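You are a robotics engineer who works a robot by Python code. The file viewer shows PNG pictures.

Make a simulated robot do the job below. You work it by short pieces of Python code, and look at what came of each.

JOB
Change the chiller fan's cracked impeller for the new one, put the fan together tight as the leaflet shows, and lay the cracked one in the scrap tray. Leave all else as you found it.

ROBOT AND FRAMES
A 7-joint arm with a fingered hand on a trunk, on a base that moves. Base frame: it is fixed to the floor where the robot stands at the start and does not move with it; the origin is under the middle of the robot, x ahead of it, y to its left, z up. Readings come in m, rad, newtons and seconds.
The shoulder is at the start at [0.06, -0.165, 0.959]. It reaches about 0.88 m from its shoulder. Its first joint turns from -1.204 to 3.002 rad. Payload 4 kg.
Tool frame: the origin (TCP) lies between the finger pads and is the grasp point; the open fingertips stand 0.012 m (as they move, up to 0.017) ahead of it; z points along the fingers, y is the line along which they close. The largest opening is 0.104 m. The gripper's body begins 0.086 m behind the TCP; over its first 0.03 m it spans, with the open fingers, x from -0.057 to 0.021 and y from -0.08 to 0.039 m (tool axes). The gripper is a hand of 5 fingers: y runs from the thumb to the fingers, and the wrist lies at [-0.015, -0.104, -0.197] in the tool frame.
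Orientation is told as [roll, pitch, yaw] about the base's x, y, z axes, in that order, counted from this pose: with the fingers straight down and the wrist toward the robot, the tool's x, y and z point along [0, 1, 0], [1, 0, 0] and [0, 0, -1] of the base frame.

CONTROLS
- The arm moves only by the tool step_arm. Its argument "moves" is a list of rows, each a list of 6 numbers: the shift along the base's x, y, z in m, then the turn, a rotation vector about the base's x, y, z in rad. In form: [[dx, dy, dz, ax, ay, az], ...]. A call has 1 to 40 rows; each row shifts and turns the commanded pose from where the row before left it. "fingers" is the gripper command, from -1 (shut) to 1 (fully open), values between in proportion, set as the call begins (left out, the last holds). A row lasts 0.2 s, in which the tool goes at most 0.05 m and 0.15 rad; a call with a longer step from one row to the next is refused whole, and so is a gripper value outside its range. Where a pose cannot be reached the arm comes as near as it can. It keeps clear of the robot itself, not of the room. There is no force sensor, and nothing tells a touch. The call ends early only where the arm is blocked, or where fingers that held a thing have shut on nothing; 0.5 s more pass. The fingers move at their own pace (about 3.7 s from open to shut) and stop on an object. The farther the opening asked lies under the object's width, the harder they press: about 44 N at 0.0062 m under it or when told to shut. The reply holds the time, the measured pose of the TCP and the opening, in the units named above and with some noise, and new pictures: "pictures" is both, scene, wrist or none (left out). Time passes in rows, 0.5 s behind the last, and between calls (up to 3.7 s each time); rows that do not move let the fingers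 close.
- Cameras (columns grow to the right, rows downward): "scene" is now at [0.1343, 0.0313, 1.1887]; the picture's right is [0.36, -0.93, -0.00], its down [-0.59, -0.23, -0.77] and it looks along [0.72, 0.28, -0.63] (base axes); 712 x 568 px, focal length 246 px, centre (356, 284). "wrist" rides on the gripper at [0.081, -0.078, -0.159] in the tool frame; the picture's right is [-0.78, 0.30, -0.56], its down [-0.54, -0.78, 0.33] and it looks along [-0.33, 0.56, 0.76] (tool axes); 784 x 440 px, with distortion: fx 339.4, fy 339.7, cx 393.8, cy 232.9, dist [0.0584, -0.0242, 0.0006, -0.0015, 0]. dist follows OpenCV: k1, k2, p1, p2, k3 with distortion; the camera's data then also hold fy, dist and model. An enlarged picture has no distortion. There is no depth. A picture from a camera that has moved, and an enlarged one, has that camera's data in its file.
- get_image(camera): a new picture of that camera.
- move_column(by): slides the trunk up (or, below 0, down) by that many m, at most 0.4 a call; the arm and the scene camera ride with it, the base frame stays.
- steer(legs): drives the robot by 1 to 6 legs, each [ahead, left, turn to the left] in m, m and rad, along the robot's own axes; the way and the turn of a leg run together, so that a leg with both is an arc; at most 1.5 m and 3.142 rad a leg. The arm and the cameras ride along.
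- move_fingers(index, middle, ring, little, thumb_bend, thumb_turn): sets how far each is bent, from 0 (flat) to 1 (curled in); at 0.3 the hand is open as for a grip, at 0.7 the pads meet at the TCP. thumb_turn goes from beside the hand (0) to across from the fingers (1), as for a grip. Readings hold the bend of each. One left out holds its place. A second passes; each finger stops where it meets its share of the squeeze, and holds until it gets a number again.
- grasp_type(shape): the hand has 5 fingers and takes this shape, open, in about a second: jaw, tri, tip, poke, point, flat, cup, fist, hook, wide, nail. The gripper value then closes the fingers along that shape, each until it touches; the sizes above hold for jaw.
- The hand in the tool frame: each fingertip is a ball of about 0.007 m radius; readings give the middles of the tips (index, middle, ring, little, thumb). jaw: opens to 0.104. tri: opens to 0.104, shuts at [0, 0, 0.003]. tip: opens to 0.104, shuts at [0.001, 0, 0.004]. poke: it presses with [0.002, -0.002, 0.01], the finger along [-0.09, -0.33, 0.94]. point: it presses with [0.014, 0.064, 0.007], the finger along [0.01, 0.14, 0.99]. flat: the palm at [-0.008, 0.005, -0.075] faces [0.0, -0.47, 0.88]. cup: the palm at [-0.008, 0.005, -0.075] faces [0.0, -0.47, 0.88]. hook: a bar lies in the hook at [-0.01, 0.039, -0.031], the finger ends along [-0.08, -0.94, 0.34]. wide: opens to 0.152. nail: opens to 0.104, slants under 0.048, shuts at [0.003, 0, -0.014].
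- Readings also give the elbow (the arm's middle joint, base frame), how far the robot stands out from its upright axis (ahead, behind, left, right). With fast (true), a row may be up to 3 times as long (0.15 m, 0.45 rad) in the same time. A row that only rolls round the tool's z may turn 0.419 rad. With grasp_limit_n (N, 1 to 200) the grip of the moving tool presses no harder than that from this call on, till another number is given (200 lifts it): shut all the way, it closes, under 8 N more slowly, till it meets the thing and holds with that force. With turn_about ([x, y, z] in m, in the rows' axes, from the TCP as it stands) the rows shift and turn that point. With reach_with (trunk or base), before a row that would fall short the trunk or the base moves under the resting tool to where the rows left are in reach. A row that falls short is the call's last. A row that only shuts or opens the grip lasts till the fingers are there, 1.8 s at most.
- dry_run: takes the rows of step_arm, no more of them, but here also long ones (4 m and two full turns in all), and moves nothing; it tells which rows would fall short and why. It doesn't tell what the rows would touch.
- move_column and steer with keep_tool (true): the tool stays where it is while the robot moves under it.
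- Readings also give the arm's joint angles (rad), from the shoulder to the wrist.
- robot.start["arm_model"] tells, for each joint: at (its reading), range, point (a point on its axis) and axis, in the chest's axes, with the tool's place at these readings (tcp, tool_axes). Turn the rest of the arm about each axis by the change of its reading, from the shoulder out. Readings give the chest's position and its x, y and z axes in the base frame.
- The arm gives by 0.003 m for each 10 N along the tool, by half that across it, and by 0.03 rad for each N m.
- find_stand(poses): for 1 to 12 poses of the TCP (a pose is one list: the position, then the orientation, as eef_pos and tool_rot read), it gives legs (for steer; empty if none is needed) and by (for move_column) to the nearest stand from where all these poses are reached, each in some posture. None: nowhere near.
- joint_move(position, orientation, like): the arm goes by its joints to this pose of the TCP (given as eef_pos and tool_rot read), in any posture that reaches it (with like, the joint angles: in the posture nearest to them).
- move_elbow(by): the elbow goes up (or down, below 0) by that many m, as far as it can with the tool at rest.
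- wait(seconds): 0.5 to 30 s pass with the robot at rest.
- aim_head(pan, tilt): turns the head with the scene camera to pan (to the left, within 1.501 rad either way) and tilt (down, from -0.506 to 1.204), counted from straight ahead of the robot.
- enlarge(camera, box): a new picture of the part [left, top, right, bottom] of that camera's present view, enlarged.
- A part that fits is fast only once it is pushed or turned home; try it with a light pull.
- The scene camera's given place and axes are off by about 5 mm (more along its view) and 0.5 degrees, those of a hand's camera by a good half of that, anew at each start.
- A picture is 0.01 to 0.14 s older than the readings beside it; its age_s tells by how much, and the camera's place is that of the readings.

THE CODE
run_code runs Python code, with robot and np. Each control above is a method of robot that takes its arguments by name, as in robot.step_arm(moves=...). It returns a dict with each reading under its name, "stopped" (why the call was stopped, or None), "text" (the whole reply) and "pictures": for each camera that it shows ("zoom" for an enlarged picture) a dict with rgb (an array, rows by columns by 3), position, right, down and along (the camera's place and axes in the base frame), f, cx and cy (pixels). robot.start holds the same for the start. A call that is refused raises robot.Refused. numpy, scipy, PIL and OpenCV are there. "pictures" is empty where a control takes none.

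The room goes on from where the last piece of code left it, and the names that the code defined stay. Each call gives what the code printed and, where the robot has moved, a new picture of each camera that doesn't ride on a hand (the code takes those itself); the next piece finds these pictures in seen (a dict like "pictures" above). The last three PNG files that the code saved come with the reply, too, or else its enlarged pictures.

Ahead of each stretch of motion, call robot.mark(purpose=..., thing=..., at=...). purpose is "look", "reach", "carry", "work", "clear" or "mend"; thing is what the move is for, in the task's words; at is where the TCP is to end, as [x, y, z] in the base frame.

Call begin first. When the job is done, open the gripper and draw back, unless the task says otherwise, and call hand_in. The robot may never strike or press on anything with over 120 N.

Request:
begin()

```text
The code runs in /workdir/runs/start0.
t: 0.0
eef_pos: [0.3157, 0.1885, 1.1802]
tool_rot: [0.001, 0.002, -0.001]
gripper_width: 0.1038
shape: jaw
bend: [0.3, 0.3, 0.3, 0.3, 0.3, 0.97]
fingertips: [[0.0059, 0.0588, 0.0033], [-0.0106, 0.0595, 0.0044], [-0.0276, 0.0594, 0.0003], [-0.0427, 0.0568, -0.019], [0.0003, -0.0584, 0.0022]]
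joint angles: [2.513, -0.112, -1.159, 1.244, 1.751, -2.011, 1.459]
elbow: [0.2508, -0.1091, 1.2379]
trunk travel left (down, up): [-0.454, 0.456]
robot x, y, heading: [0.0041, -0.0008, 0.001]
stands out: [0.391, 0.24, 0.24, 0.24]
chest position: [0.0019, -0.0006, 0.9586]
chest axes: [[1.0, 0.0, -0.0016], [0.0, 1.0, 0.0002], [0.0016, -0.0002, 1.0]]
head pan, tilt: [0.367, 0.686]
at 0 s; pictures: scene
```

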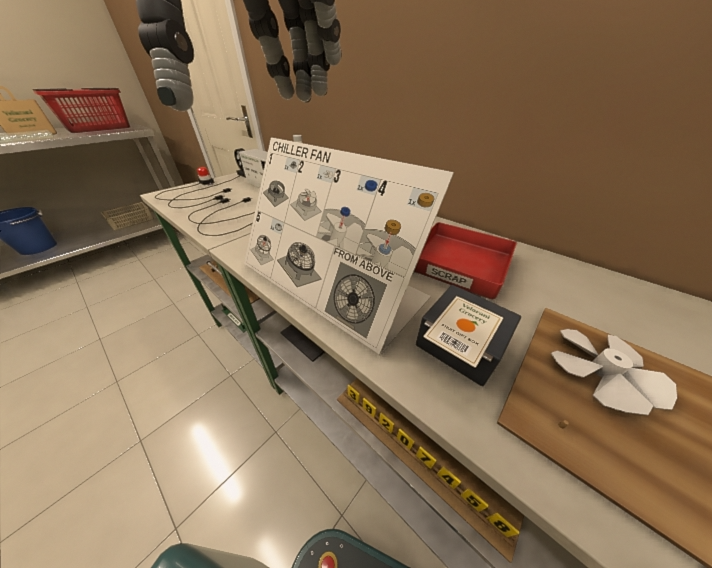

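```python
print(robot.start.keys())
for k,v in robot.start.items():
    if k not in('pictures','text'): print(k,v)
r=robot.enlarge(camera='scene',box=[240,130,460,360])
print(r['pictures']['zoom']['rgb'].shape)
r=robot.enlarge(camera='scene',box=[250,145,350,235])
r=robot.enlarge(camera='scene',box=[320,165,445,280])
```

```text
dict_keys(['stopped', 'text', 't', 'eef_pos', 'tool_rot', 'gripper_width', 'shape', 'bend', 'fingertips', 'joint angles', 'elbow', 'trunk travel left (down, up)', 'robot x, y, heading', 'stands out', 'chest position', 'chest axes', 'head pan, tilt', 'pictures', 'arm_model'])
stopped None
t 0.0
eef_pos [0.3157, 0.1885, 1.1802]
tool_rot [0.001, 0.002, -0.001]
gripper_width 0.1038
shape jaw
bend [0.3, 0.3, 0.3, 0.3, 0.3, 0.97]
fingertips [[0.0059, 0.0588, 0.0033], [-0.0106, 0.0595, 0.0044], [-0.0276, 0.0594, 0.0003], [-0.0427, 0.0568, -0.019], [0.0003, -0.0584, 0.0022]]
joint angles [2.513, -0.112, -1.159, 1.244, 1.751, -2.011, 1.459]
elbow [0.2508, -0.1091, 1.2379]
trunk travel left (down, up) [-0.454, 0.456]
robot x, y, heading [0.0041, -0.0008, 0.001]
stands out [0.391, 0.24, 0.24, 0.24]
chest position [0.0019, -0.0006, 0.9586]
chest axes [[1.0, 0.0, -0.0016], [0.0, 1.0, 0.0002], [0.0016, -0.0002, 1.0]]
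head pan, tilt [0.367, 0.686]
arm_model {'at': [2.51275, -0.11188, -1.1596, 1.24512, 1.75074, -2.01062, 1.45892], 'range': [[-1.15192, 2.96706], [-0.40143, 2.56563], [-2.56563, 2.56563], [0.03491, 2.51327], [-2.86234, 2.86234], [-2.00713, 2.00713], [-3.00197, 3.00197]], 'point': [[0.0585, -0.0948, 0.0], [0.0585, -0.1648, 0.0], [0.118, -0.1534, 0.0821], [0.2491, -0.1085, 0.2766], [0.2445, -0.0202, 0.332], [0.206, 0.1754, 0.4192], [0.2391, 0.1754, 0.3753]], 'axis': [[0.0, -1.0, 0.0002], [0.8097, -0.0001, -0.5869], [0.5832, 0.1118, 0.8046], [-0.716, -0.3971, 0.5742], [-0.177, 0.8989, 0.4009], [0.7925, -0.1114, 0.5995], [0.6034, 0.0008, -0.7975]], 'slides': [False, False, False, False, False, False, False], 'tcp': [0.3108, 0.1905, 0.2222], 'tool_axes': [[-0.0007, 1.0, 0.0004], [1.0, 0.0007, 0.002], [0.002, 0.0004, -1.0]]}
(568, 712, 3)
at 0 s; pictures: 002_zoom.png, 003_zoom.png, 004_zoom.png
```

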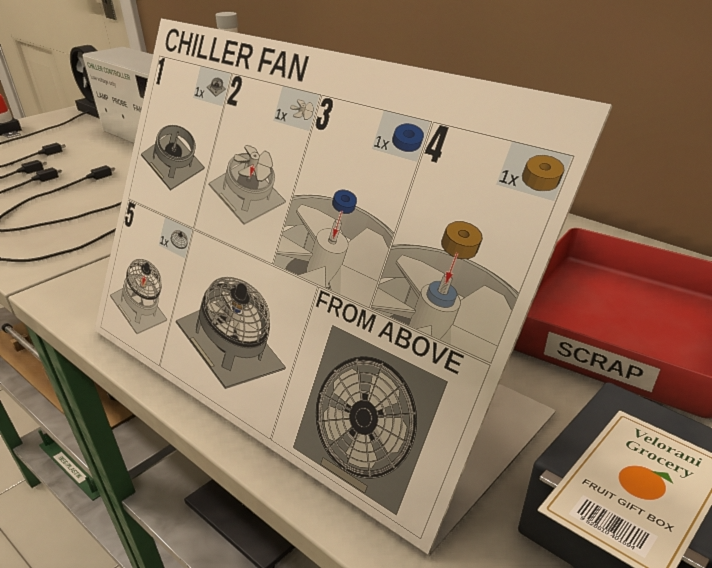

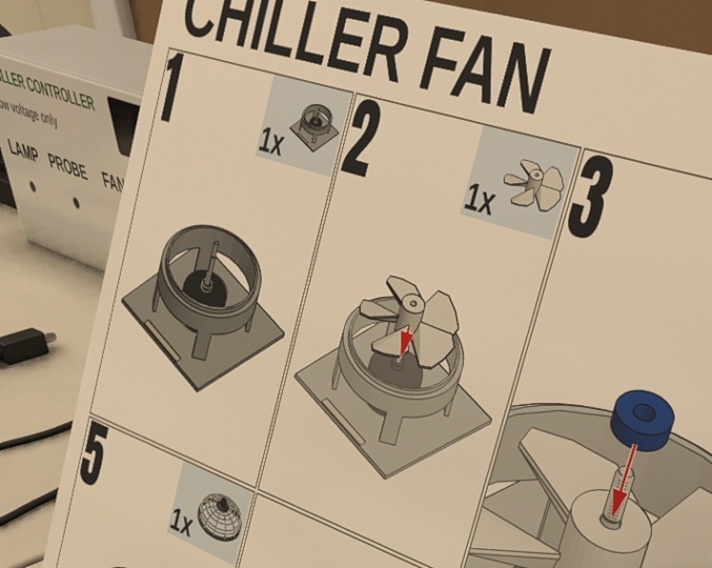

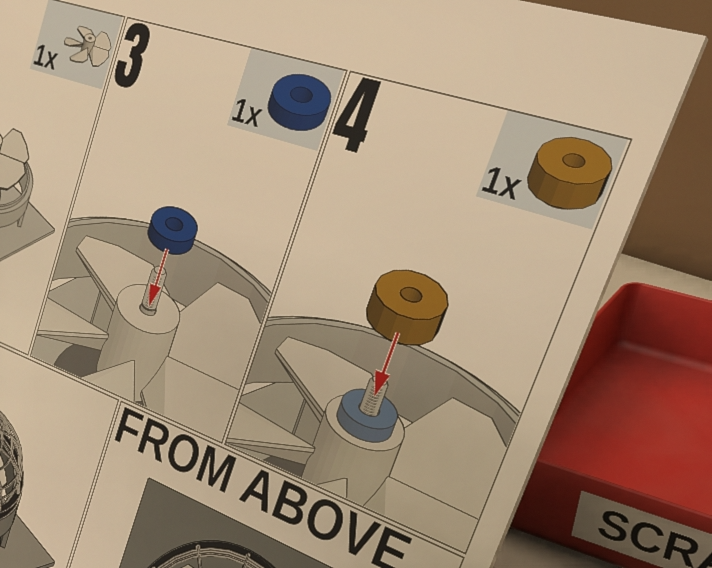

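```python
r=robot.enlarge(camera='scene',box=[245,205,345,300])
r=robot.enlarge(camera='scene',box=[315,245,410,345])
robot.mark(purpose='look',thing='chiller fan',at=[0.3157,0.1885,1.1802])
r=robot.aim_head(pan=-0.5,tilt=0.7)
print(r['text'])
```

```text
t: 1.6
eef_pos: [0.3156, 0.1888, 1.18]
tool_rot: [0.001, 0.002, -0.001]
gripper_width: 0.1038
shape: jaw
bend: [0.3, 0.3, 0.3, 0.3, 0.3, 0.97]
fingertips: [[0.0059, 0.0588, 0.0033], [-0.0106, 0.0595, 0.0044], [-0.0276, 0.0594, 0.0003], [-0.0427, 0.0568, -0.019], [0.0003, -0.0584, 0.0022]]
joint angles: [2.513, -0.113, -1.159, 1.244, 1.751, -2.011, 1.459]
elbow: [0.2508, -0.1091, 1.2379]
trunk travel left (down, up): [-0.454, 0.456]
robot x, y, heading: [0.0041, -0.0008, 0.001]
stands out: [0.391, 0.24, 0.24, 0.24]
chest position: [0.0019, -0.0007, 0.9586]
chest axes: [[1.0, 0.0, -0.0016], [0.0, 1.0, 0.0003], [0.0016, -0.0003, 1.0]]
head pan, tilt: [-0.501, 0.698]
at 2 s; pictures: scene, 005_zoom.png, 006_zoom.png
```

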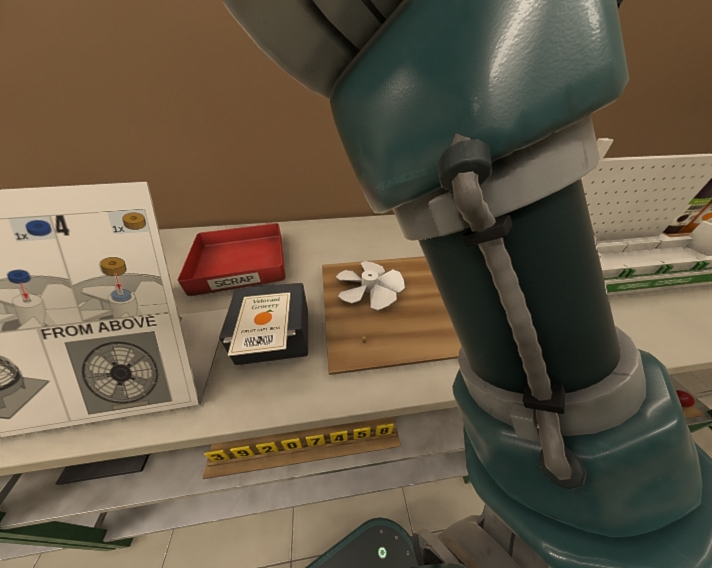

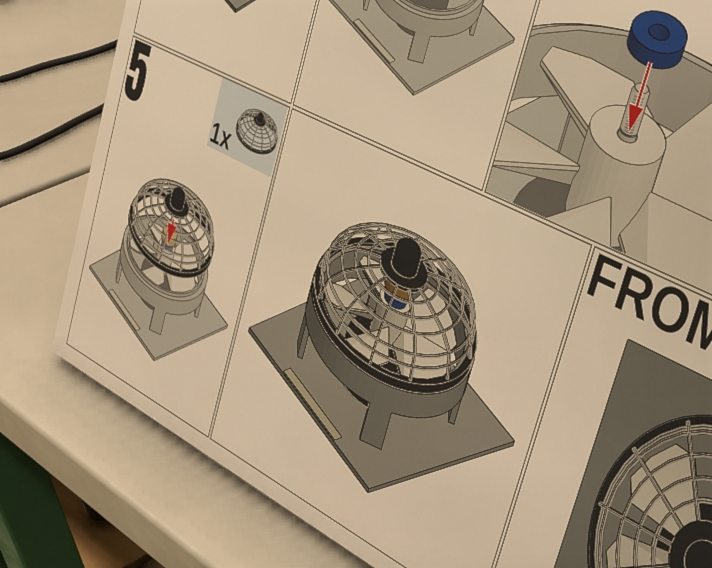

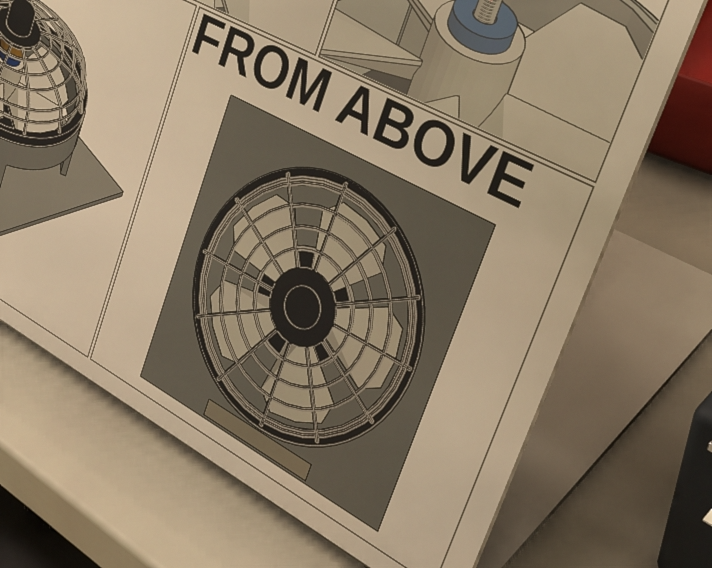

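```python
from PIL import Image
import cv2
from scipy.spatial.transform import Rotation as Rot
def save(p,name,scale=1):
    im=Image.fromarray(p['rgb'] if isinstance(p,dict) else p)
    if scale!=1: im=im.resize((int(im.width*scale),int(im.height*scale)),Image.LANCZOS)
    im.save(name)
def ray(p,u,v):
    fx=p['f']; fy=p.get('fy',fx)
    if p.get('dist') is not None:
        K=np.array([[fx,0,p['cx']],[0,fy,p['cy']],[0,0,1.]])
        x,y=cv2.undistortPoints(np.array([[[u,v]]],float),K,np.array(p['dist'],float))[0,0]
    else:
        x=(u-p['cx'])/fx;y=(v-p['cy'])/fy
    d=np.array(p['right'])*x+np.array(p['down'])*y+np.array(p['along'])
    return np.array(p['position'],float),d/np.linalg.norm(d)
def onz(p,u,v,z):
    o,d=ray(p,u,v); return o+d*(z-o[2])/d[2]
def proj(p,P):
    P=np.atleast_2d(np.array(P,float))-np.array(p['position'])
    c=np.stack([P@np.array(p['right']),P@np.array(p['down']),P@np.array(p['along'])],1)
    fx=p['f']; fy=p.get('fy',fx)
    K=np.array([[fx,0,p['cx']],[0,fy,p['cy']],[0,0,1.]])
    dist=np.array(p['dist'],float) if p.get('dist') is not None else np.zeros(5)
    return cv2.projectPoints(c,np.zeros(3),np.zeros(3),K,dist)[0][:,0]
def tri(obs):
    A=np.zeros((3,3));b=np.zeros(3);R=[]
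    for p,u,v in obs:
        o,d=ray(p,u,v);M=np.eye(3)-np.outer(d,d);A+=M;b+=M@o;R.append((M,o))
    X=np.linalg.solve(A,b)
    return X,[float(np.linalg.norm(M@(X-o))) for M,o in R]
np.set_printoptions(precision=4,suppress=True)
s0=robot.start['pictures']['scene']; s1=seen['scene']
print({k:v for k,v in s1.items() if k!='rgb'})
w0=robot.get_image(camera='wrist')['pictures']['wrist']
print({k:v for k,v in w0.items() if k!='rgb'})
save(w0,'w0.png')
print(tri([(s0,618,357),(s1,371,273)]))
print(tri([(s0,499,423),(s1,329,373)]))
print(tri([(s0,381,354),(s1,200,403)]))
```

```text
{'position': array([ 0.1288, -0.0424,  1.1875]), 'right': array([-0.4801, -0.8772,  0.0005]), 'down': array([-0.5655,  0.309 , -0.7646]), 'along': array([ 0.6706, -0.3674, -0.6445]), 'f': 246.4, 'cx': 356.0, 'cy': 284.0, 'age_s': 0.049}
{'position': array([0.2376, 0.2715, 1.3391]), 'right': array([ 0.2996, -0.7756,  0.5556]), 'down': array([-0.7766, -0.5366, -0.3303]), 'along': array([ 0.5543, -0.3325, -0.7631]), 'f': 339.4, 'cx': 393.8, 'cy': 232.9, 'fy': 339.7, 'dist': array([ 0.0584, -0.0242,  0.0006, -0.0015,  0.    ]), 'model': 'radial', 'age_s': 0.035}
(array([ 0.5359, -0.3079,  0.8146]), [0.00013696916739995864, 0.00013696916739985857])
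(array([ 0.3457, -0.1088,  0.8056]), [0.0014637246312055312, 0.00146372463120572])
(array([0.3926, 0.0834, 0.8105]), [0.0025368815716339727, 0.0025368815716341505])
at 2 s; pictures: w0.png
```

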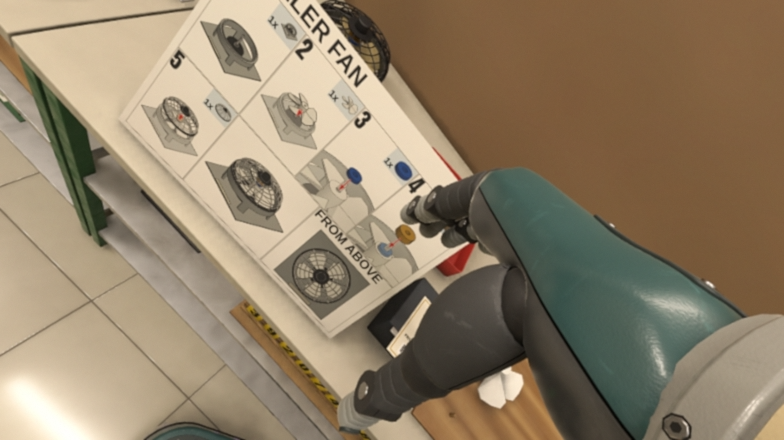

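```python
r=robot.enlarge(camera='wrist',box=[280,0,440,100])
print(tri([(s0,381,354),(s1,200,403),(w0,331,335)]))
print(tri([(s0,246,264),(w0,121,121)]))
print(tri([(s0,499,423),(s1,329,373),(w0,413,412)]))
r=robot.enlarge(camera='scene',box=[310,240,470,380])
r=robot.enlarge(camera='scene',box=[560,130,712,430])
```

```text
(array([0.3841, 0.0815, 0.8207]), [0.0037529730134296187, 0.0021225683208464805, 0.0026917453294002733])
(array([0.506 , 0.4735, 0.8356]), [0.00572981763193563, 0.00572981763193555])
(array([ 0.3351, -0.1038,  0.8228]), [0.002723033882102585, 0.001996842792540737, 0.0018083268162451776])
at 2 s; pictures: 010_zoom.png, 011_zoom.png, 012_zoom.png
```

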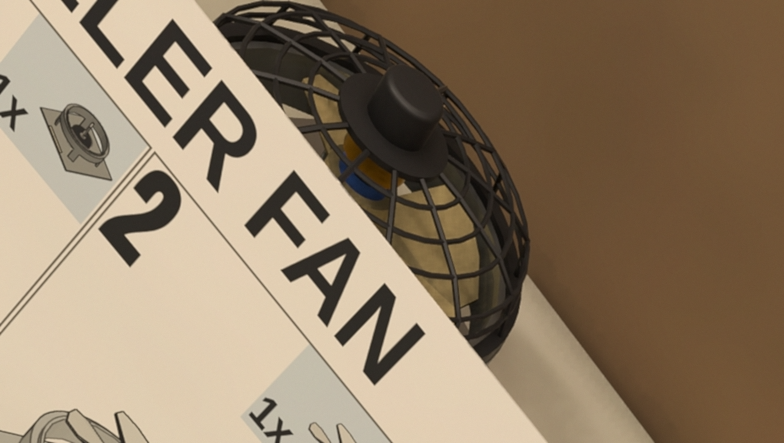

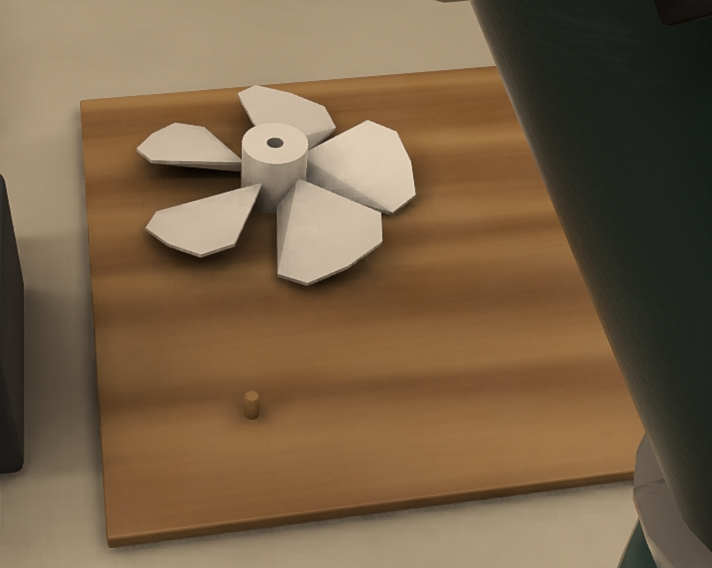

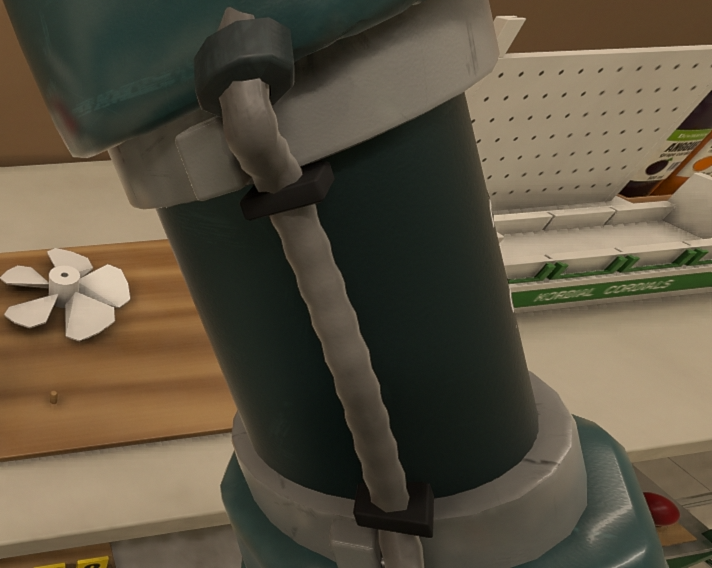

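```python
print('leaflet TR',tri([(s0,453,172),(s1,148,181)]))
for z in (0.9,0.95,1.0): print('knob',onz(w0,362,19,z))
zt=0.82
print('front edge',onz(s0,207,250,zt),onz(s0,600,568,zt),onz(s1,0,468,zt),onz(s1,455,401,zt),onz(s1,712,358,zt))
print('back edge',onz(s1,160,230,zt),onz(s1,390,215,zt),onz(s0,712,301,zt))
print('board',onz(s1,329,373,zt),onz(s1,323,264,zt),onz(s1,458,358,zt))
print('tray',onz(s1,186,295,zt),onz(s1,285,280,zt))
print('box',onz(s1,236,365,zt),onz(s1,308,355,zt))
print('imp',onz(s1,371,273,0.87))
print('peg',onz(s1,364,341,0.83))
r=robot.enlarge(camera='scene',box=[150,200,330,420])
```

```text
leaflet TR (array([0.5497, 0.0358, 1.0841]), [0.0008808481159816101, 0.0008808481159814576])
knob [0.963  0.3221 0.9   ]
knob [0.8804 0.3163 0.95  ]
knob [0.7978 0.3106 1.    ]
front edge [0.5456 0.6424 0.82  ] [ 0.2294 -0.1881  0.82  ] [0.4134 0.2993 0.82  ] [ 0.2051 -0.2515  0.82  ] [ 0.0476 -0.6912  0.82  ]
back edge [1.0345 0.1598 0.82  ] [ 0.7802 -0.5334  0.82  ] [ 0.7759 -0.5513  0.82  ]
board [ 0.3359 -0.1061  0.82  ] [ 0.6214 -0.2159  0.82  ] [ 0.2558 -0.3106  0.82  ]
tray [0.6574 0.0938 0.82  ] [ 0.6044 -0.112   0.82  ]
box [0.4235 0.0238 0.82  ] [ 0.3842 -0.0881  0.82  ]
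imp [ 0.4756 -0.2685  0.87  ]
peg [ 0.357  -0.1836  0.83  ]
at 2 s; pictures: 013_zoom.png
```

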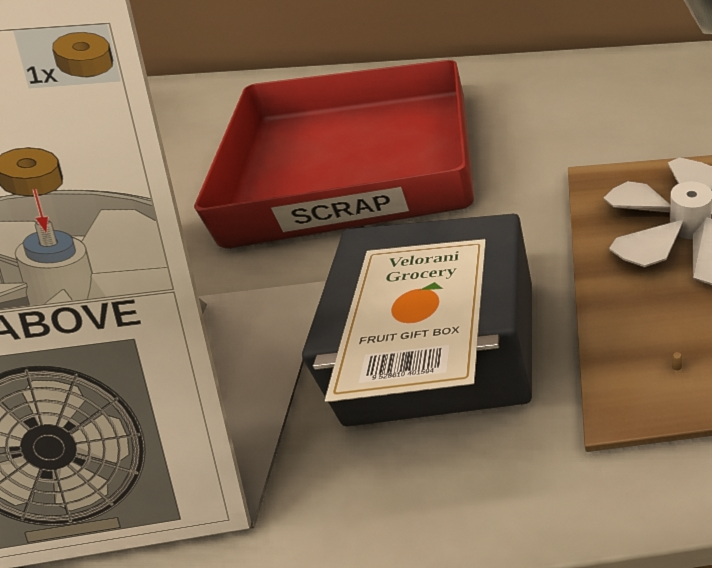

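```python
robot.mark(purpose='look',thing='chiller fan',at=[0.316,0.189,1.56])
r=robot.move_column(by=0.38)
r=robot.aim_head(pan=0.3,tilt=0.75)
print(r['text'])
s2=r['pictures']['scene']
w1=robot.get_image(camera='wrist')['pictures']['wrist'];save(w1,'w1.png')
```

```text
t: 8.2
eef_pos: [0.3139, 0.1902, 1.5609]
tool_rot: [0.001, 0.002, -0.001]
gripper_width: 0.1038
shape: jaw
bend: [0.3, 0.3, 0.3, 0.3, 0.3, 0.97]
fingertips: [[0.0059, 0.0588, 0.0033], [-0.0106, 0.0595, 0.0044], [-0.0276, 0.0594, 0.0003], [-0.0427, 0.0568, -0.019], [0.0003, -0.0584, 0.0022]]
joint angles: [2.515, -0.112, -1.161, 1.243, 1.752, -2.011, 1.459]
elbow: [0.2501, -0.1104, 1.6145]
trunk travel left (down, up): [-0.834, 0.076]
robot x, y, heading: [0.0041, -0.0008, 0.001]
stands out: [0.391, 0.24, 0.24, 0.24]
chest position: [0.0029, -0.0006, 1.338]
chest axes: [[1.0, 0.0, -0.0016], [0.0, 1.0, 0.0002], [0.0016, -0.0002, 1.0]]
head pan, tilt: [0.3, 0.75]
at 8 s; pictures: scene, w1.png
```

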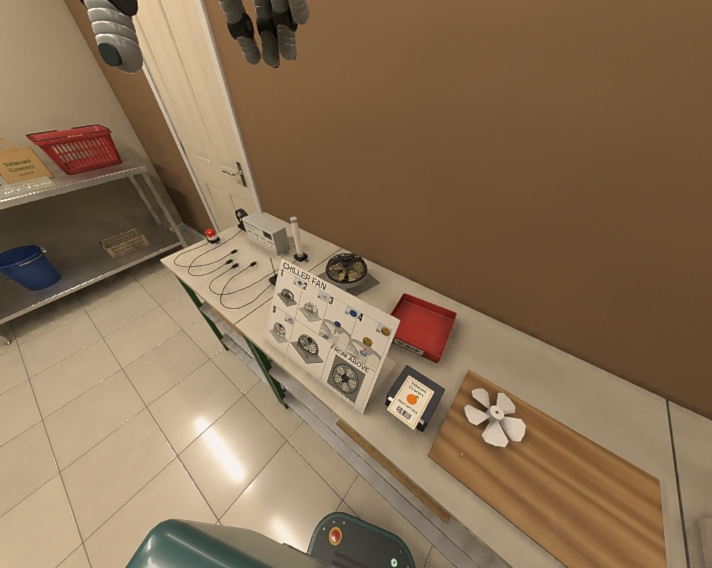

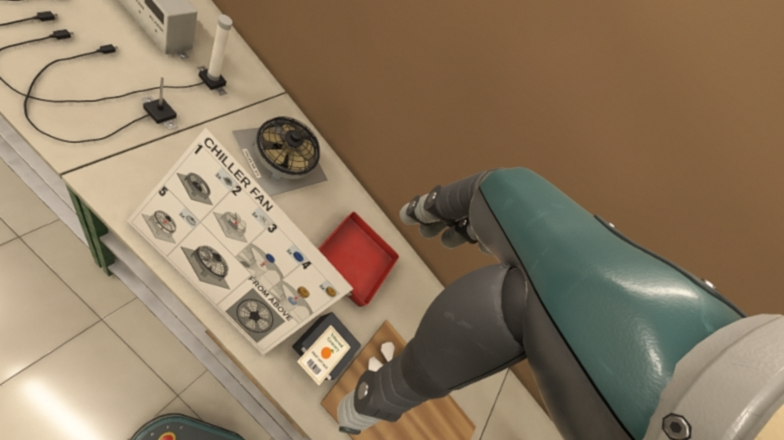

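```python
def zoom(cam,box,name=None):
    p=robot.enlarge(camera=cam,box=[float(b) for b in box])['pictures']['zoom']
    if name: save(p,name)
    return p
z1=zoom('scene',[306,240,390,307],'a.png')
z2=zoom('wrist',[200,105,370,200],'b.png')
z3=zoom('scene',[420,350,690,568],'c.png')
print({k:v for k,v in z1.items() if k!='rgb'})
print({k:v for k,v in z2.items() if k!='rgb'})
```

```text
{'position': array([0.1341, 0.0249, 1.5628]), 'right': array([ 0.2964, -0.9551, -0.0007]), 'down': array([-0.652 , -0.2018, -0.7308]), 'along': array([ 0.6979,  0.2171, -0.6825]), 'f': 2088.5, 'cx': 423.8, 'cy': 373.0, 'age_s': 0.039}
{'position': array([0.2381, 0.2697, 1.72  ]), 'right': array([ 0.2983, -0.7755,  0.5564]), 'down': array([-0.778 , -0.5352, -0.329 ]), 'along': array([ 0.553 , -0.3347, -0.763 ]), 'f': 1592.8, 'cx': 893.5, 'cy': 595.0, 'age_s': 0.025}
at 8 s; pictures: a.png, b.png, c.png
```

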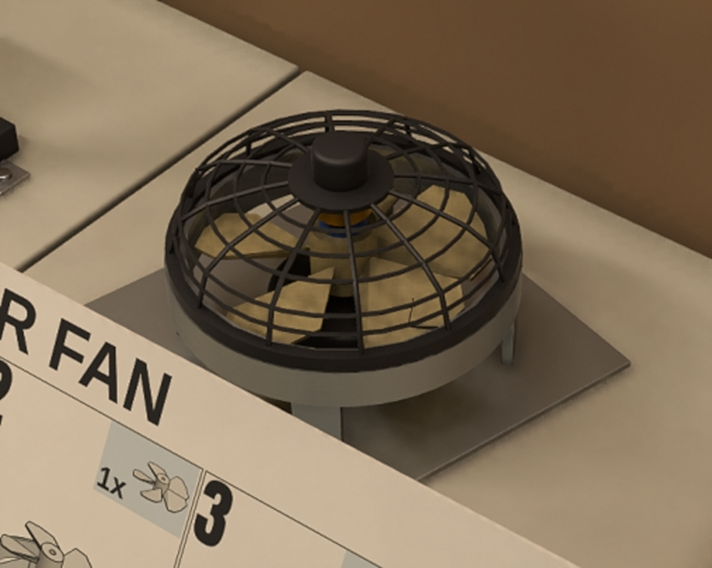

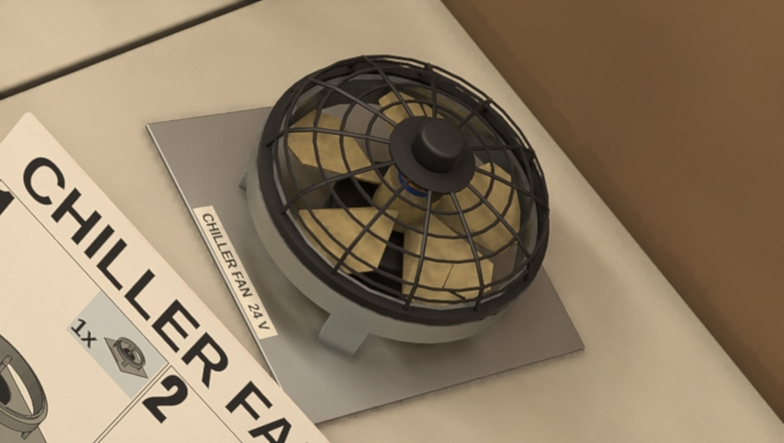

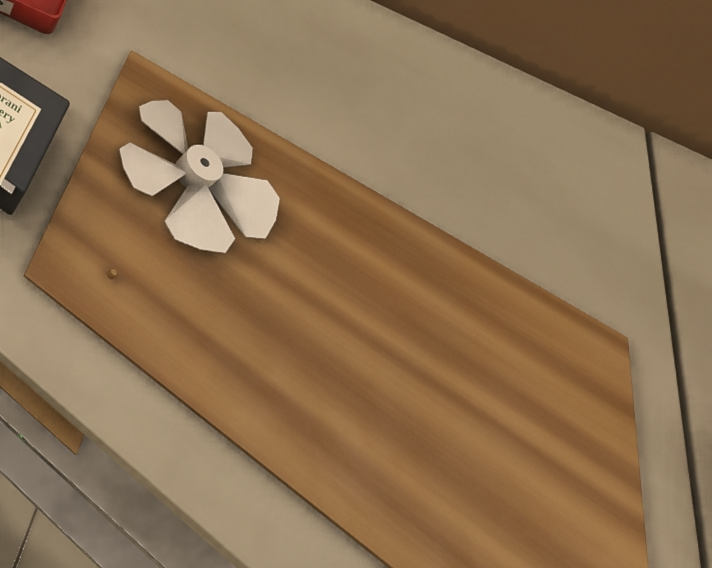

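```python
def T(name,obs):
    X,e=tri(obs);print(name,X,np.round(e,4));return X
T('knob',[(z1,340,147),(z2,441,137)])
T('knob3',[(z1,340,147),(z2,441,137),(w0,363,20)])
T('plate BR',[(z1,630,362),(z2,583,347)])
T('hub new',[(z3,204.5,162),(s0,618,357),(s1,371.5,273)])
T('board FL',[(z3,24,274),(s0,499,423),(s1,329,373),(w1,321,404)])
T('board BL',[(z3,131,51),(s0,546,308),(s1,323,264),(w1,386,320)])
T('leaf BR',[(s2,363,413),(s0,381,354),(s1,200,403),(w0,331,335),(w1,263,353)])
T('leaf TR',[(s2,400,320),(s0,453,172),(s1,148,181),(w1,352,289)])
T('leaf TL',[(s2,281,258),(s0,271,137),(z2,30,113)])
T('peg',[(z3,112,271),(s0,563,422),(s1,365,337)])
z4=zoom('scene',[370,280,480,368],'a.png')
z5=zoom('scene',[450,380,535,465],'b.png')
z6=zoom('wrist',[280,200,420,310],'c.png')
```

```text
knob [0.8767 0.3022 0.9646] [0.0061 0.0061]
knob3 [0.8942 0.3092 0.9453] [0.0095 0.0062 0.0065]
plate BR [0.901  0.1589 0.8445] [0.0055 0.0055]
hub new [ 0.4791 -0.2637  0.8669] [0.0044 0.003  0.0074]
board FL [ 0.3307 -0.1002  0.8346] [0.0063 0.0018 0.0044 0.0038]
board BL [ 0.5994 -0.2009  0.8368] [0.0047 0.0019 0.0069 0.0052]
leaf BR [0.3825 0.0821 0.8237] [0.0048 0.0035 0.0035 0.0024 0.0051]
leaf TR [0.519  0.0342 1.0918] [0.0048 0.0014 0.0042 0.0054]
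leaf TL [0.6478 0.429  1.097 ] [0.0046 0.0019 0.0045]
peg [ 0.3651 -0.1835  0.83  ] [0.0042 0.0022 0.0061]
at 8 s; pictures: a.png, b.png, c.png
```

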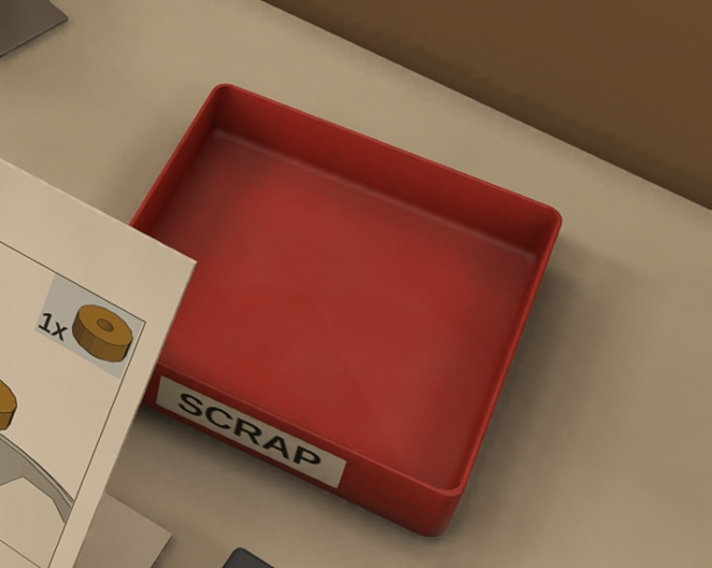

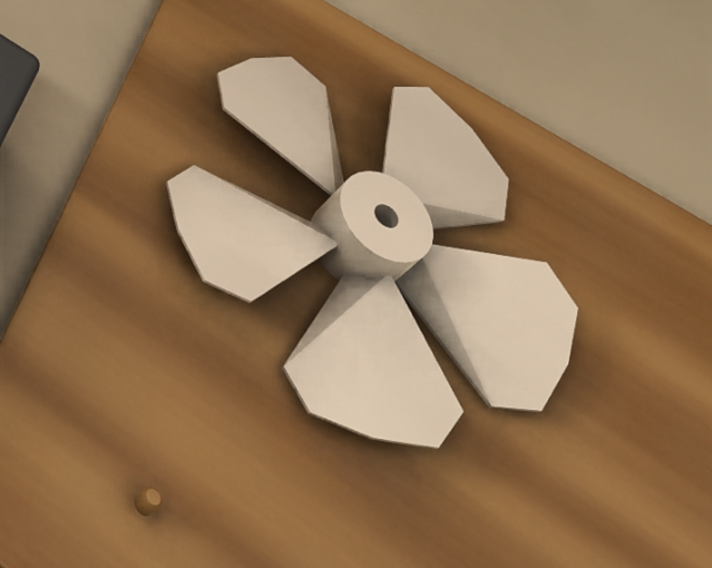

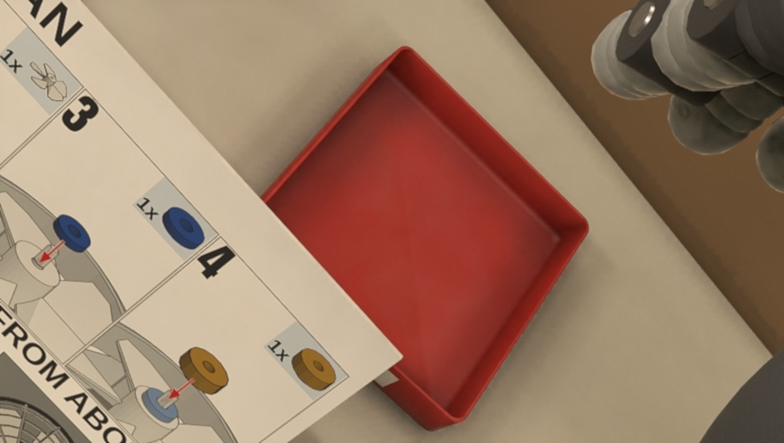

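```python
zt=0.825
pts=[onz(s2,161,261,zt),onz(s2,235,324,zt),onz(s2,515,568,zt)]
print(pts)
pb=[onz(s2,342,248,zt),onz(s2,667,400,zt)];print(pb)
d=pts[1]-pts[2];print(np.arctan2(-d[0],d[1]));d=pb[0]-pb[1];print(np.arctan2(-d[0],d[1]))
TH=-0.35
N=np.array([np.cos(TH),np.sin(TH),0]);L=np.array([-np.sin(TH),np.cos(TH),0]);Z=np.array([0,0,1.])
def nl(P):return np.array([P[:2]@N[:2],P[:2]@L[:2]])
def W(n,l,z):return N*n+L*l+Z*z
def topmap(p,z,n0=0.2,n1=1.0,l0=-0.7,l1=1.1,s=700):
    ll,nn=np.meshgrid(l1-np.arange(int((l1-l0)*s))/s,n1-np.arange(int((n1-n0)*s))/s)
    P=nn[...,None]*N+ll[...,None]*L+Z*z
    uv=proj(p,P.reshape(-1,3)).reshape(*ll.shape,2).astype(np.float32)
    im=cv2.remap(p['rgb'],uv[...,0],uv[...,1],cv2.INTER_CUBIC)
    for n in np.arange(np.ceil(n0*10)/10,n1,0.1):
        y=int((n1-n)*s);cv2.line(im,(0,y),(im.shape[1],y),(0,255,255),1);cv2.putText(im,'%.1f'%n,(2,y-2),0,0.4,(0,0,255))
    for l in np.arange(np.ceil(l0*10)/10,l1,0.1):
        x=int((l1-l)*s);cv2.line(im,(x,0),(x,im.shape[0]),(0,255,255),1);cv2.putText(im,'%.1f'%l,(x+2,12),0,0.4,(0,0,255))
    return im
save(topmap(s2,zt),'a.png');save(topmap(w1,zt),'b.png')
z7=zoom('scene',[240,380,500,568],'c.png')
```

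```text
[array([0.7643, 1.2172, 0.825 ]), array([0.5455, 0.6269, 0.825 ]), array([ 0.2007, -0.2807,  0.825 ])]
[array([1.129 , 0.4105, 0.825 ]), array([ 0.6835, -0.7531,  0.825 ])]
-0.3630530666580346
-0.36568323264500063
at 8 s; pictures: a.png, b.png, c.png
```

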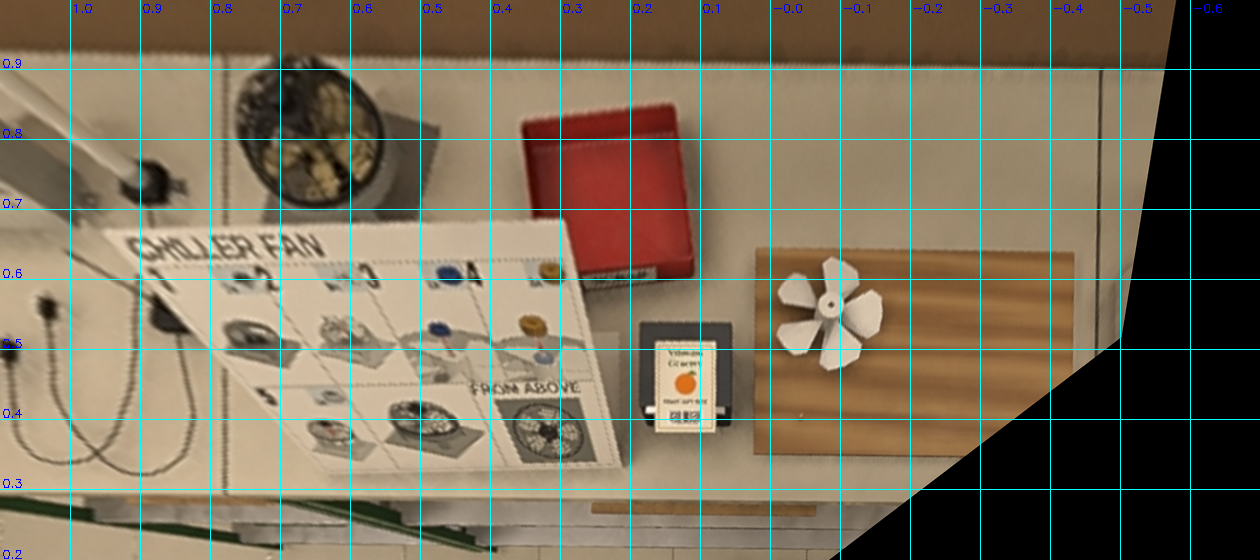

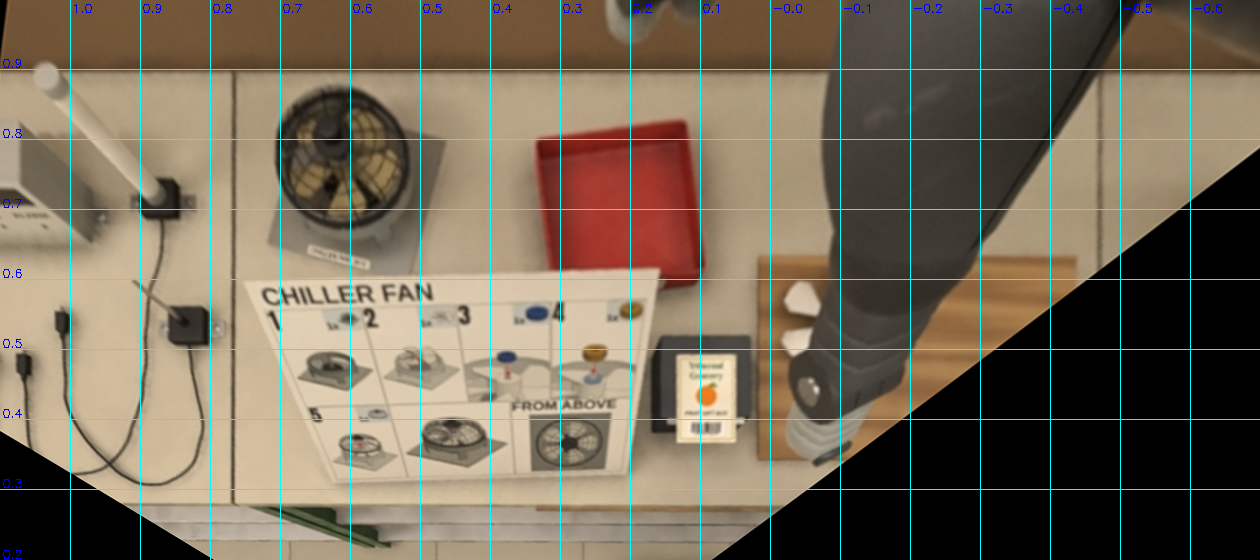

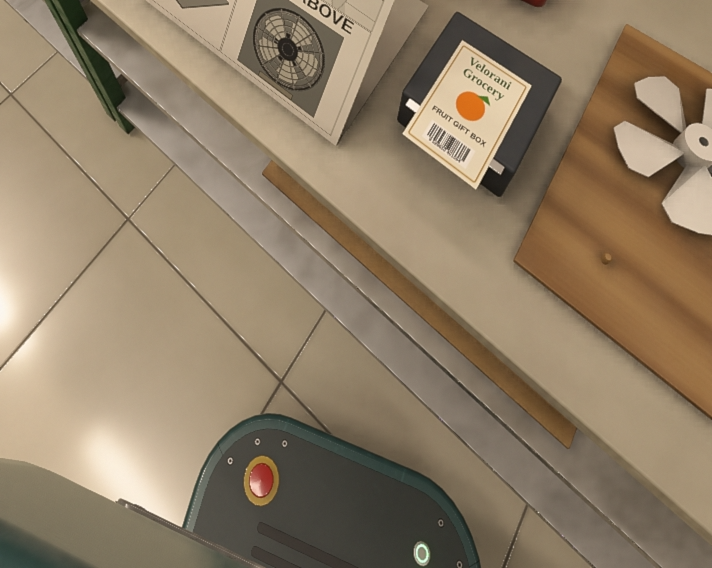

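```python
TH=-0.358
N=np.array([np.cos(TH),np.sin(TH),0]);L=np.array([-np.sin(TH),np.cos(TH),0])
AM=robot.start['arm_model']
q0=np.array(AM['at']);qr=np.array(AM['range']);jp=np.array(AM['point']);ja=np.array(AM['axis']);ja/=np.linalg.norm(ja,axis=1)[:,None]
tcp0=np.array(AM['tcp']);R0=np.array(AM['tool_axes']).T
def rod(a,t):
    K=np.array([[0,-a[2],a[1]],[a[2],0,-a[0]],[-a[1],a[0],0]]);return np.eye(3)+np.sin(t)*K+(1-np.cos(t))*K@K
def fk(q):
    R=np.eye(3);t=np.zeros(3);P=[];A=[]
    for i in range(7):
        P.append(R@jp[i]+t);A.append(R@ja[i])
        Ri=rod(ja[i],q[i]-q0[i]);ti=jp[i]-Ri@jp[i]
        t=R@ti+t;R=R@Ri
    return R@tcp0+t,R@R0,np.array(P),np.array(A)
print(fk(np.zeros(7)))
RD=np.array([[0,1,0],[1,0,0],[0,0,-1.]]).T
def Rtool(rpy):return Rot.from_euler('xyz',rpy).as_matrix()@RD
def ik(p,R,q,it=60):
    q=q.copy()
    for k in range(it):
        pp,RR,P,A=fk(q)
        e=np.r_[p-pp,0.3*Rot.from_matrix(R@RR.T).as_rotvec()]
        if np.linalg.norm(e)<3e-4:return q,True
        J=np.vstack([np.cross(A,pp-P).T,0.3*A.T])
        free=np.ones(7,bool)
        for _ in range(3):
            Jf=J*free
            dq=Jf.T@np.linalg.solve(Jf@Jf.T+1e-4*np.eye(6),e)
            bad=((q<=qr[:,0]+1e-6)&(dq<0))|((q>=qr[:,1]-1e-6)&(dq>0))
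            if not bad.any():break
            free&=~bad
        m=np.abs(dq).max()
        if m>0.3:dq*=0.3/m
        q=np.clip(q+dq,qr[:,0],qr[:,1])
    return q,False
FAN=np.array([0.888,0.306,0]);print(nl(FAN),nl(np.array([0.479,-0.264])))
poses=[[0.888,0.306,0.92,0,0,TH+y] for y in (-0.7,0,0.7,1.4)]+[[0.479,-0.264,0.86,0,0,TH-0.3]]+[list(W(0.7,0.22,0.87))+[0,0,TH]]
print(robot.find_stand(poses=poses))
print(robot.find_stand(poses=poses[:4]))
```

```text
(array([ 0.0248, -0.1499, -0.8804]), array([[-0.0001,  0.7998, -0.6003],
       [ 1.    , -0.0001, -0.0003],
       [-0.0003, -0.6003, -0.7998]]), array([[ 0.0585, -0.0948,  0.    ],
       [ 0.0585, -0.1648,  0.    ],
       [ 0.0587, -0.1648, -0.102 ],
       [ 0.0791, -0.1649, -0.3399],
       [ 0.0592, -0.1649, -0.4424],
       [ 0.0596, -0.1649, -0.66  ],
       [ 0.0596, -0.1649, -0.7149]]), array([[ 0.    , -1.    ,  0.0002],
       [-1.    ,  0.    , -0.0016],
       [ 0.0017, -0.0002, -1.    ],
       [ 0.    , -1.    ,  0.0002],
       [ 0.0018, -0.0001, -1.    ],
       [ 0.    , -1.    ,  0.0002],
       [ 0.0018, -0.0002, -1.    ]]))
[0.7245 0.5978] [ 0.5411 -0.0794]
{'stopped': None, 'text': 'legs: [[0.15, 0.3, 0.0], [0.0, 0.0, 1.047]]\nby: -0.1', 'legs': [[0.15, 0.3, 0.0], [0.0, 0.0, 1.047]], 'by': -0.1, 'pictures': {}}
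{'stopped': None, 'text': 'legs: [[0.15, 0.3, 0.0], [0.0, 0.0, 1.047]]\nby: -0.2', 'legs': [[0.15, 0.3, 0.0], [0.0, 0.0, 1.047]], 'by': -0.2, 'pictures': {}}
at 8 s; pictures: scene
```

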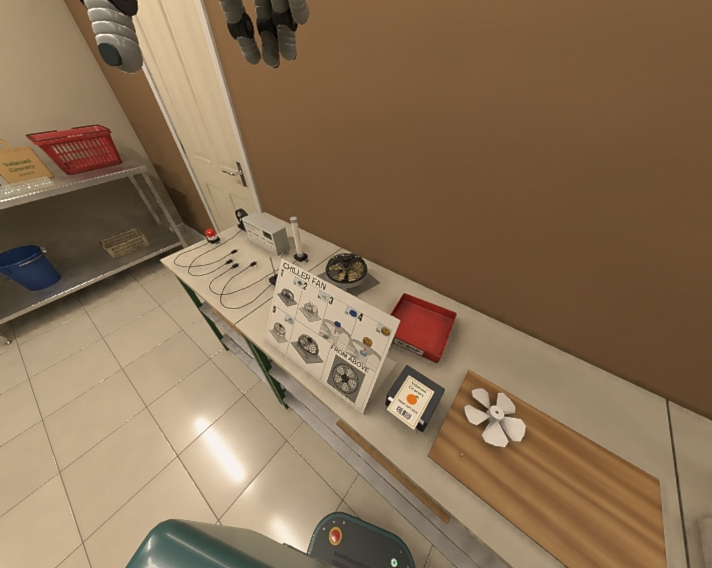

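```python
T('wood strip L',[(z7,263,173),(s0,338,399),(s1,204,478)])
T('wood strip R',[(z7,572,447),(s0,512,562),(s1,400,448)])
T('leg foot',[(z7,128,133),(s0,280,393)])
T('estop',[(z7,262,479),(s0,327,562)])
for z in (0.15,0.25,0.3):
    print(z,[onz(z7,u,v,z)[:2] for u,v in [(185,525),(215,445),(268,414),(350,447),(430,483),(465,520),(480,567)]])
    print('  shelf',nl(onz(z7,325,311,z)),nl(onz(s1,293,507,z)))
LT0=W(0.476,0.209,1.095);LT1=W(0.46,0.63,1.097)
def segdist(a,b,c,d):
    s=np.linspace(0,1,15)[:,None];P=a+(b-a)*s
    t=np.clip((P-c)@(d-c)/((d-c)@(d-c)),0,1)[:,None]
    return np.linalg.norm(P-(c+(d-c)*t),axis=1).min()
qs=np.array([0.9,0.5,0,0.8,0,0,0.])
def scan(n,l,th,cz,P,yaws):
    C=W(n,l,cz);Rc=rod(Z,TH+th);out=[]
    S=C+Rc@jp[1]
    for y in yaws:
        R=Rtool([0,0,TH+y]);wr=P+R@np.array([-0.015,-0.104,-0.197])
        D=np.linalg.norm(wr-S)
        cl=min(segdist(S,wr,LT0,LT1),9)
        out.append((round(D,2),round(cl,2)))
    return out
ys=np.arange(-1.5,2.1,0.5);print(ys)
for st in [(0.02,0.5,0.0,1.3),(0.0,0.5,0.5,1.3),(0.0,0.45,0.5,1.34),(0,0.55,0.5,1.34)]:
    print(st)
    print(' fan',[(float(a),float(b)) for a,b in scan(*st,W(0.725,0.598,0.915),ys)])
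    print(' imp',[(float(a),float(b)) for a,b in scan(*st,W(0.541,-0.08,0.86),ys)])
    print(' tray',[(float(a),float(b)) for a,b in scan(*st,W(0.70,0.22,0.86),ys)])
    print(' park',[(float(a),float(b)) for a,b in scan(*st,W(0.75,0.41,0.835),ys)])
```

```text
wood strip L [0.4463 0.2101 0.4381] [0.0007 0.0046 0.0039]
wood strip R [ 0.2711 -0.2499  0.4386] [0.0043 0.0033 0.0068]
leg foot [0.5414 0.5741 0.0512] [0.0009 0.0009]
estop [0.1399 0.0925 0.49  ] [0.0001 0.0001]
0.15 [array([0.0668, 0.2019]), array([0.1545, 0.1941]), array([0.2104, 0.1299]), array([ 0.2126, -0.0005]), array([ 0.2108, -0.1221]), array([ 0.1892, -0.1762]), array([ 0.1514, -0.2022])]
  shelf [0.3067 0.2031] [0.303  0.1813]
0.25 [array([0.0716, 0.1894]), array([0.1531, 0.1821]), array([0.205 , 0.1224]), array([0.2071, 0.0013]), array([ 0.2054, -0.1117]), array([ 0.1853, -0.162 ]), array([ 0.1501, -0.1861])]
  shelf [0.2933 0.1937] [0.2869 0.1643]
0.3 [array([0.074 , 0.1831]), array([0.1523, 0.1761]), array([0.2023, 0.1187]), array([0.2043, 0.0022]), array([ 0.2027, -0.1065]), array([ 0.1834, -0.1548]), array([ 0.1495, -0.1781])]
  shelf [0.2866 0.189 ] [0.2788 0.1558]
[-1.5 -1.  -0.5  0.   0.5  1.   1.5  2. ]
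(0.02, 0.5, 0.0, 1.3)
 fan [(0.75, 0.08), (0.7, 0.07), (0.65, 0.07), (0.63, 0.07), (0.63, 0.07), (0.65, 0.08), (0.7, 0.09), (0.75, 0.1)]
 imp [(0.59, 0.13), (0.57, 0.16), (0.58, 0.2), (0.61, 0.23), (0.66, 0.24), (0.7, 0.24), (0.74, 0.22), (0.76, 0.2)]
 tray [(0.65, 0.05), (0.6, 0.03), (0.58, 0.02), (0.59, 0.02), (0.62, 0.03), (0.66, 0.04), (0.71, 0.05), (0.75, 0.06)]
 park [(0.72, 0.04), (0.68, 0.03), (0.64, 0.02), (0.63, 0.02), (0.65, 0.03), (0.68, 0.03), (0.73, 0.05), (0.78, 0.06)]
(0.0, 0.5, 0.5, 1.3)
 fan [(0.68, 0.09), (0.63, 0.08), (0.59, 0.07), (0.56, 0.07), (0.56, 0.08), (0.59, 0.08), (0.64, 0.1), (0.69, 0.1)]
 imp [(0.58, 0.11), (0.57, 0.15), (0.58, 0.18), (0.62, 0.21), (0.67, 0.21), (0.71, 0.21), (0.75, 0.19), (0.76, 0.17)]
 tray [(0.6, 0.05), (0.56, 0.03), (0.55, 0.03), (0.55, 0.03), (0.59, 0.03), (0.63, 0.04), (0.68, 0.06), (0.72, 0.07)]
 park [(0.67, 0.05), (0.62, 0.04), (0.59, 0.03), (0.58, 0.03), (0.6, 0.03), (0.64, 0.04), (0.69, 0.05), (0.73, 0.07)]
(0.0, 0.45, 0.5, 1.34)
 fan [(0.72, 0.1), (0.67, 0.09), (0.62, 0.08), (0.6, 0.08), (0.59, 0.09), (0.62, 0.1), (0.66, 0.11), (0.71, 0.12)]
 imp [(0.57, 0.13), (0.56, 0.16), (0.57, 0.19), (0.6, 0.22), (0.64, 0.23), (0.69, 0.23), (0.72, 0.22), (0.74, 0.2)]
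 tray [(0.62, 0.06), (0.58, 0.05), (0.55, 0.04), (0.56, 0.03), (0.59, 0.04), (0.63, 0.06), (0.68, 0.07), (0.72, 0.08)]
 park [(0.7, 0.07), (0.65, 0.05), (0.62, 0.04), (0.6, 0.04), (0.62, 0.05), (0.65, 0.05), (0.7, 0.07), (0.74, 0.08)]
(0, 0.55, 0.5, 1.34)
 fan [(0.67, 0.1), (0.62, 0.09), (0.58, 0.08), (0.56, 0.08), (0.57, 0.09), (0.6, 0.1), (0.65, 0.11), (0.69, 0.12)]
 imp [(0.63, 0.11), (0.62, 0.14), (0.64, 0.17), (0.67, 0.2), (0.72, 0.21), (0.77, 0.2), (0.8, 0.19), (0.81, 0.17)]
 tray [(0.63, 0.06), (0.59, 0.05), (0.58, 0.04), (0.59, 0.03), (0.63, 0.04), (0.67, 0.05), (0.72, 0.07), (0.75, 0.08)]
 park [(0.68, 0.07), (0.63, 0.05), (0.61, 0.04), (0.6, 0.04), (0.62, 0.05), (0.66, 0.06), (0.71, 0.07), (0.75, 0.08)]
at 8 s; pictures: none, as the robot has not moved
```

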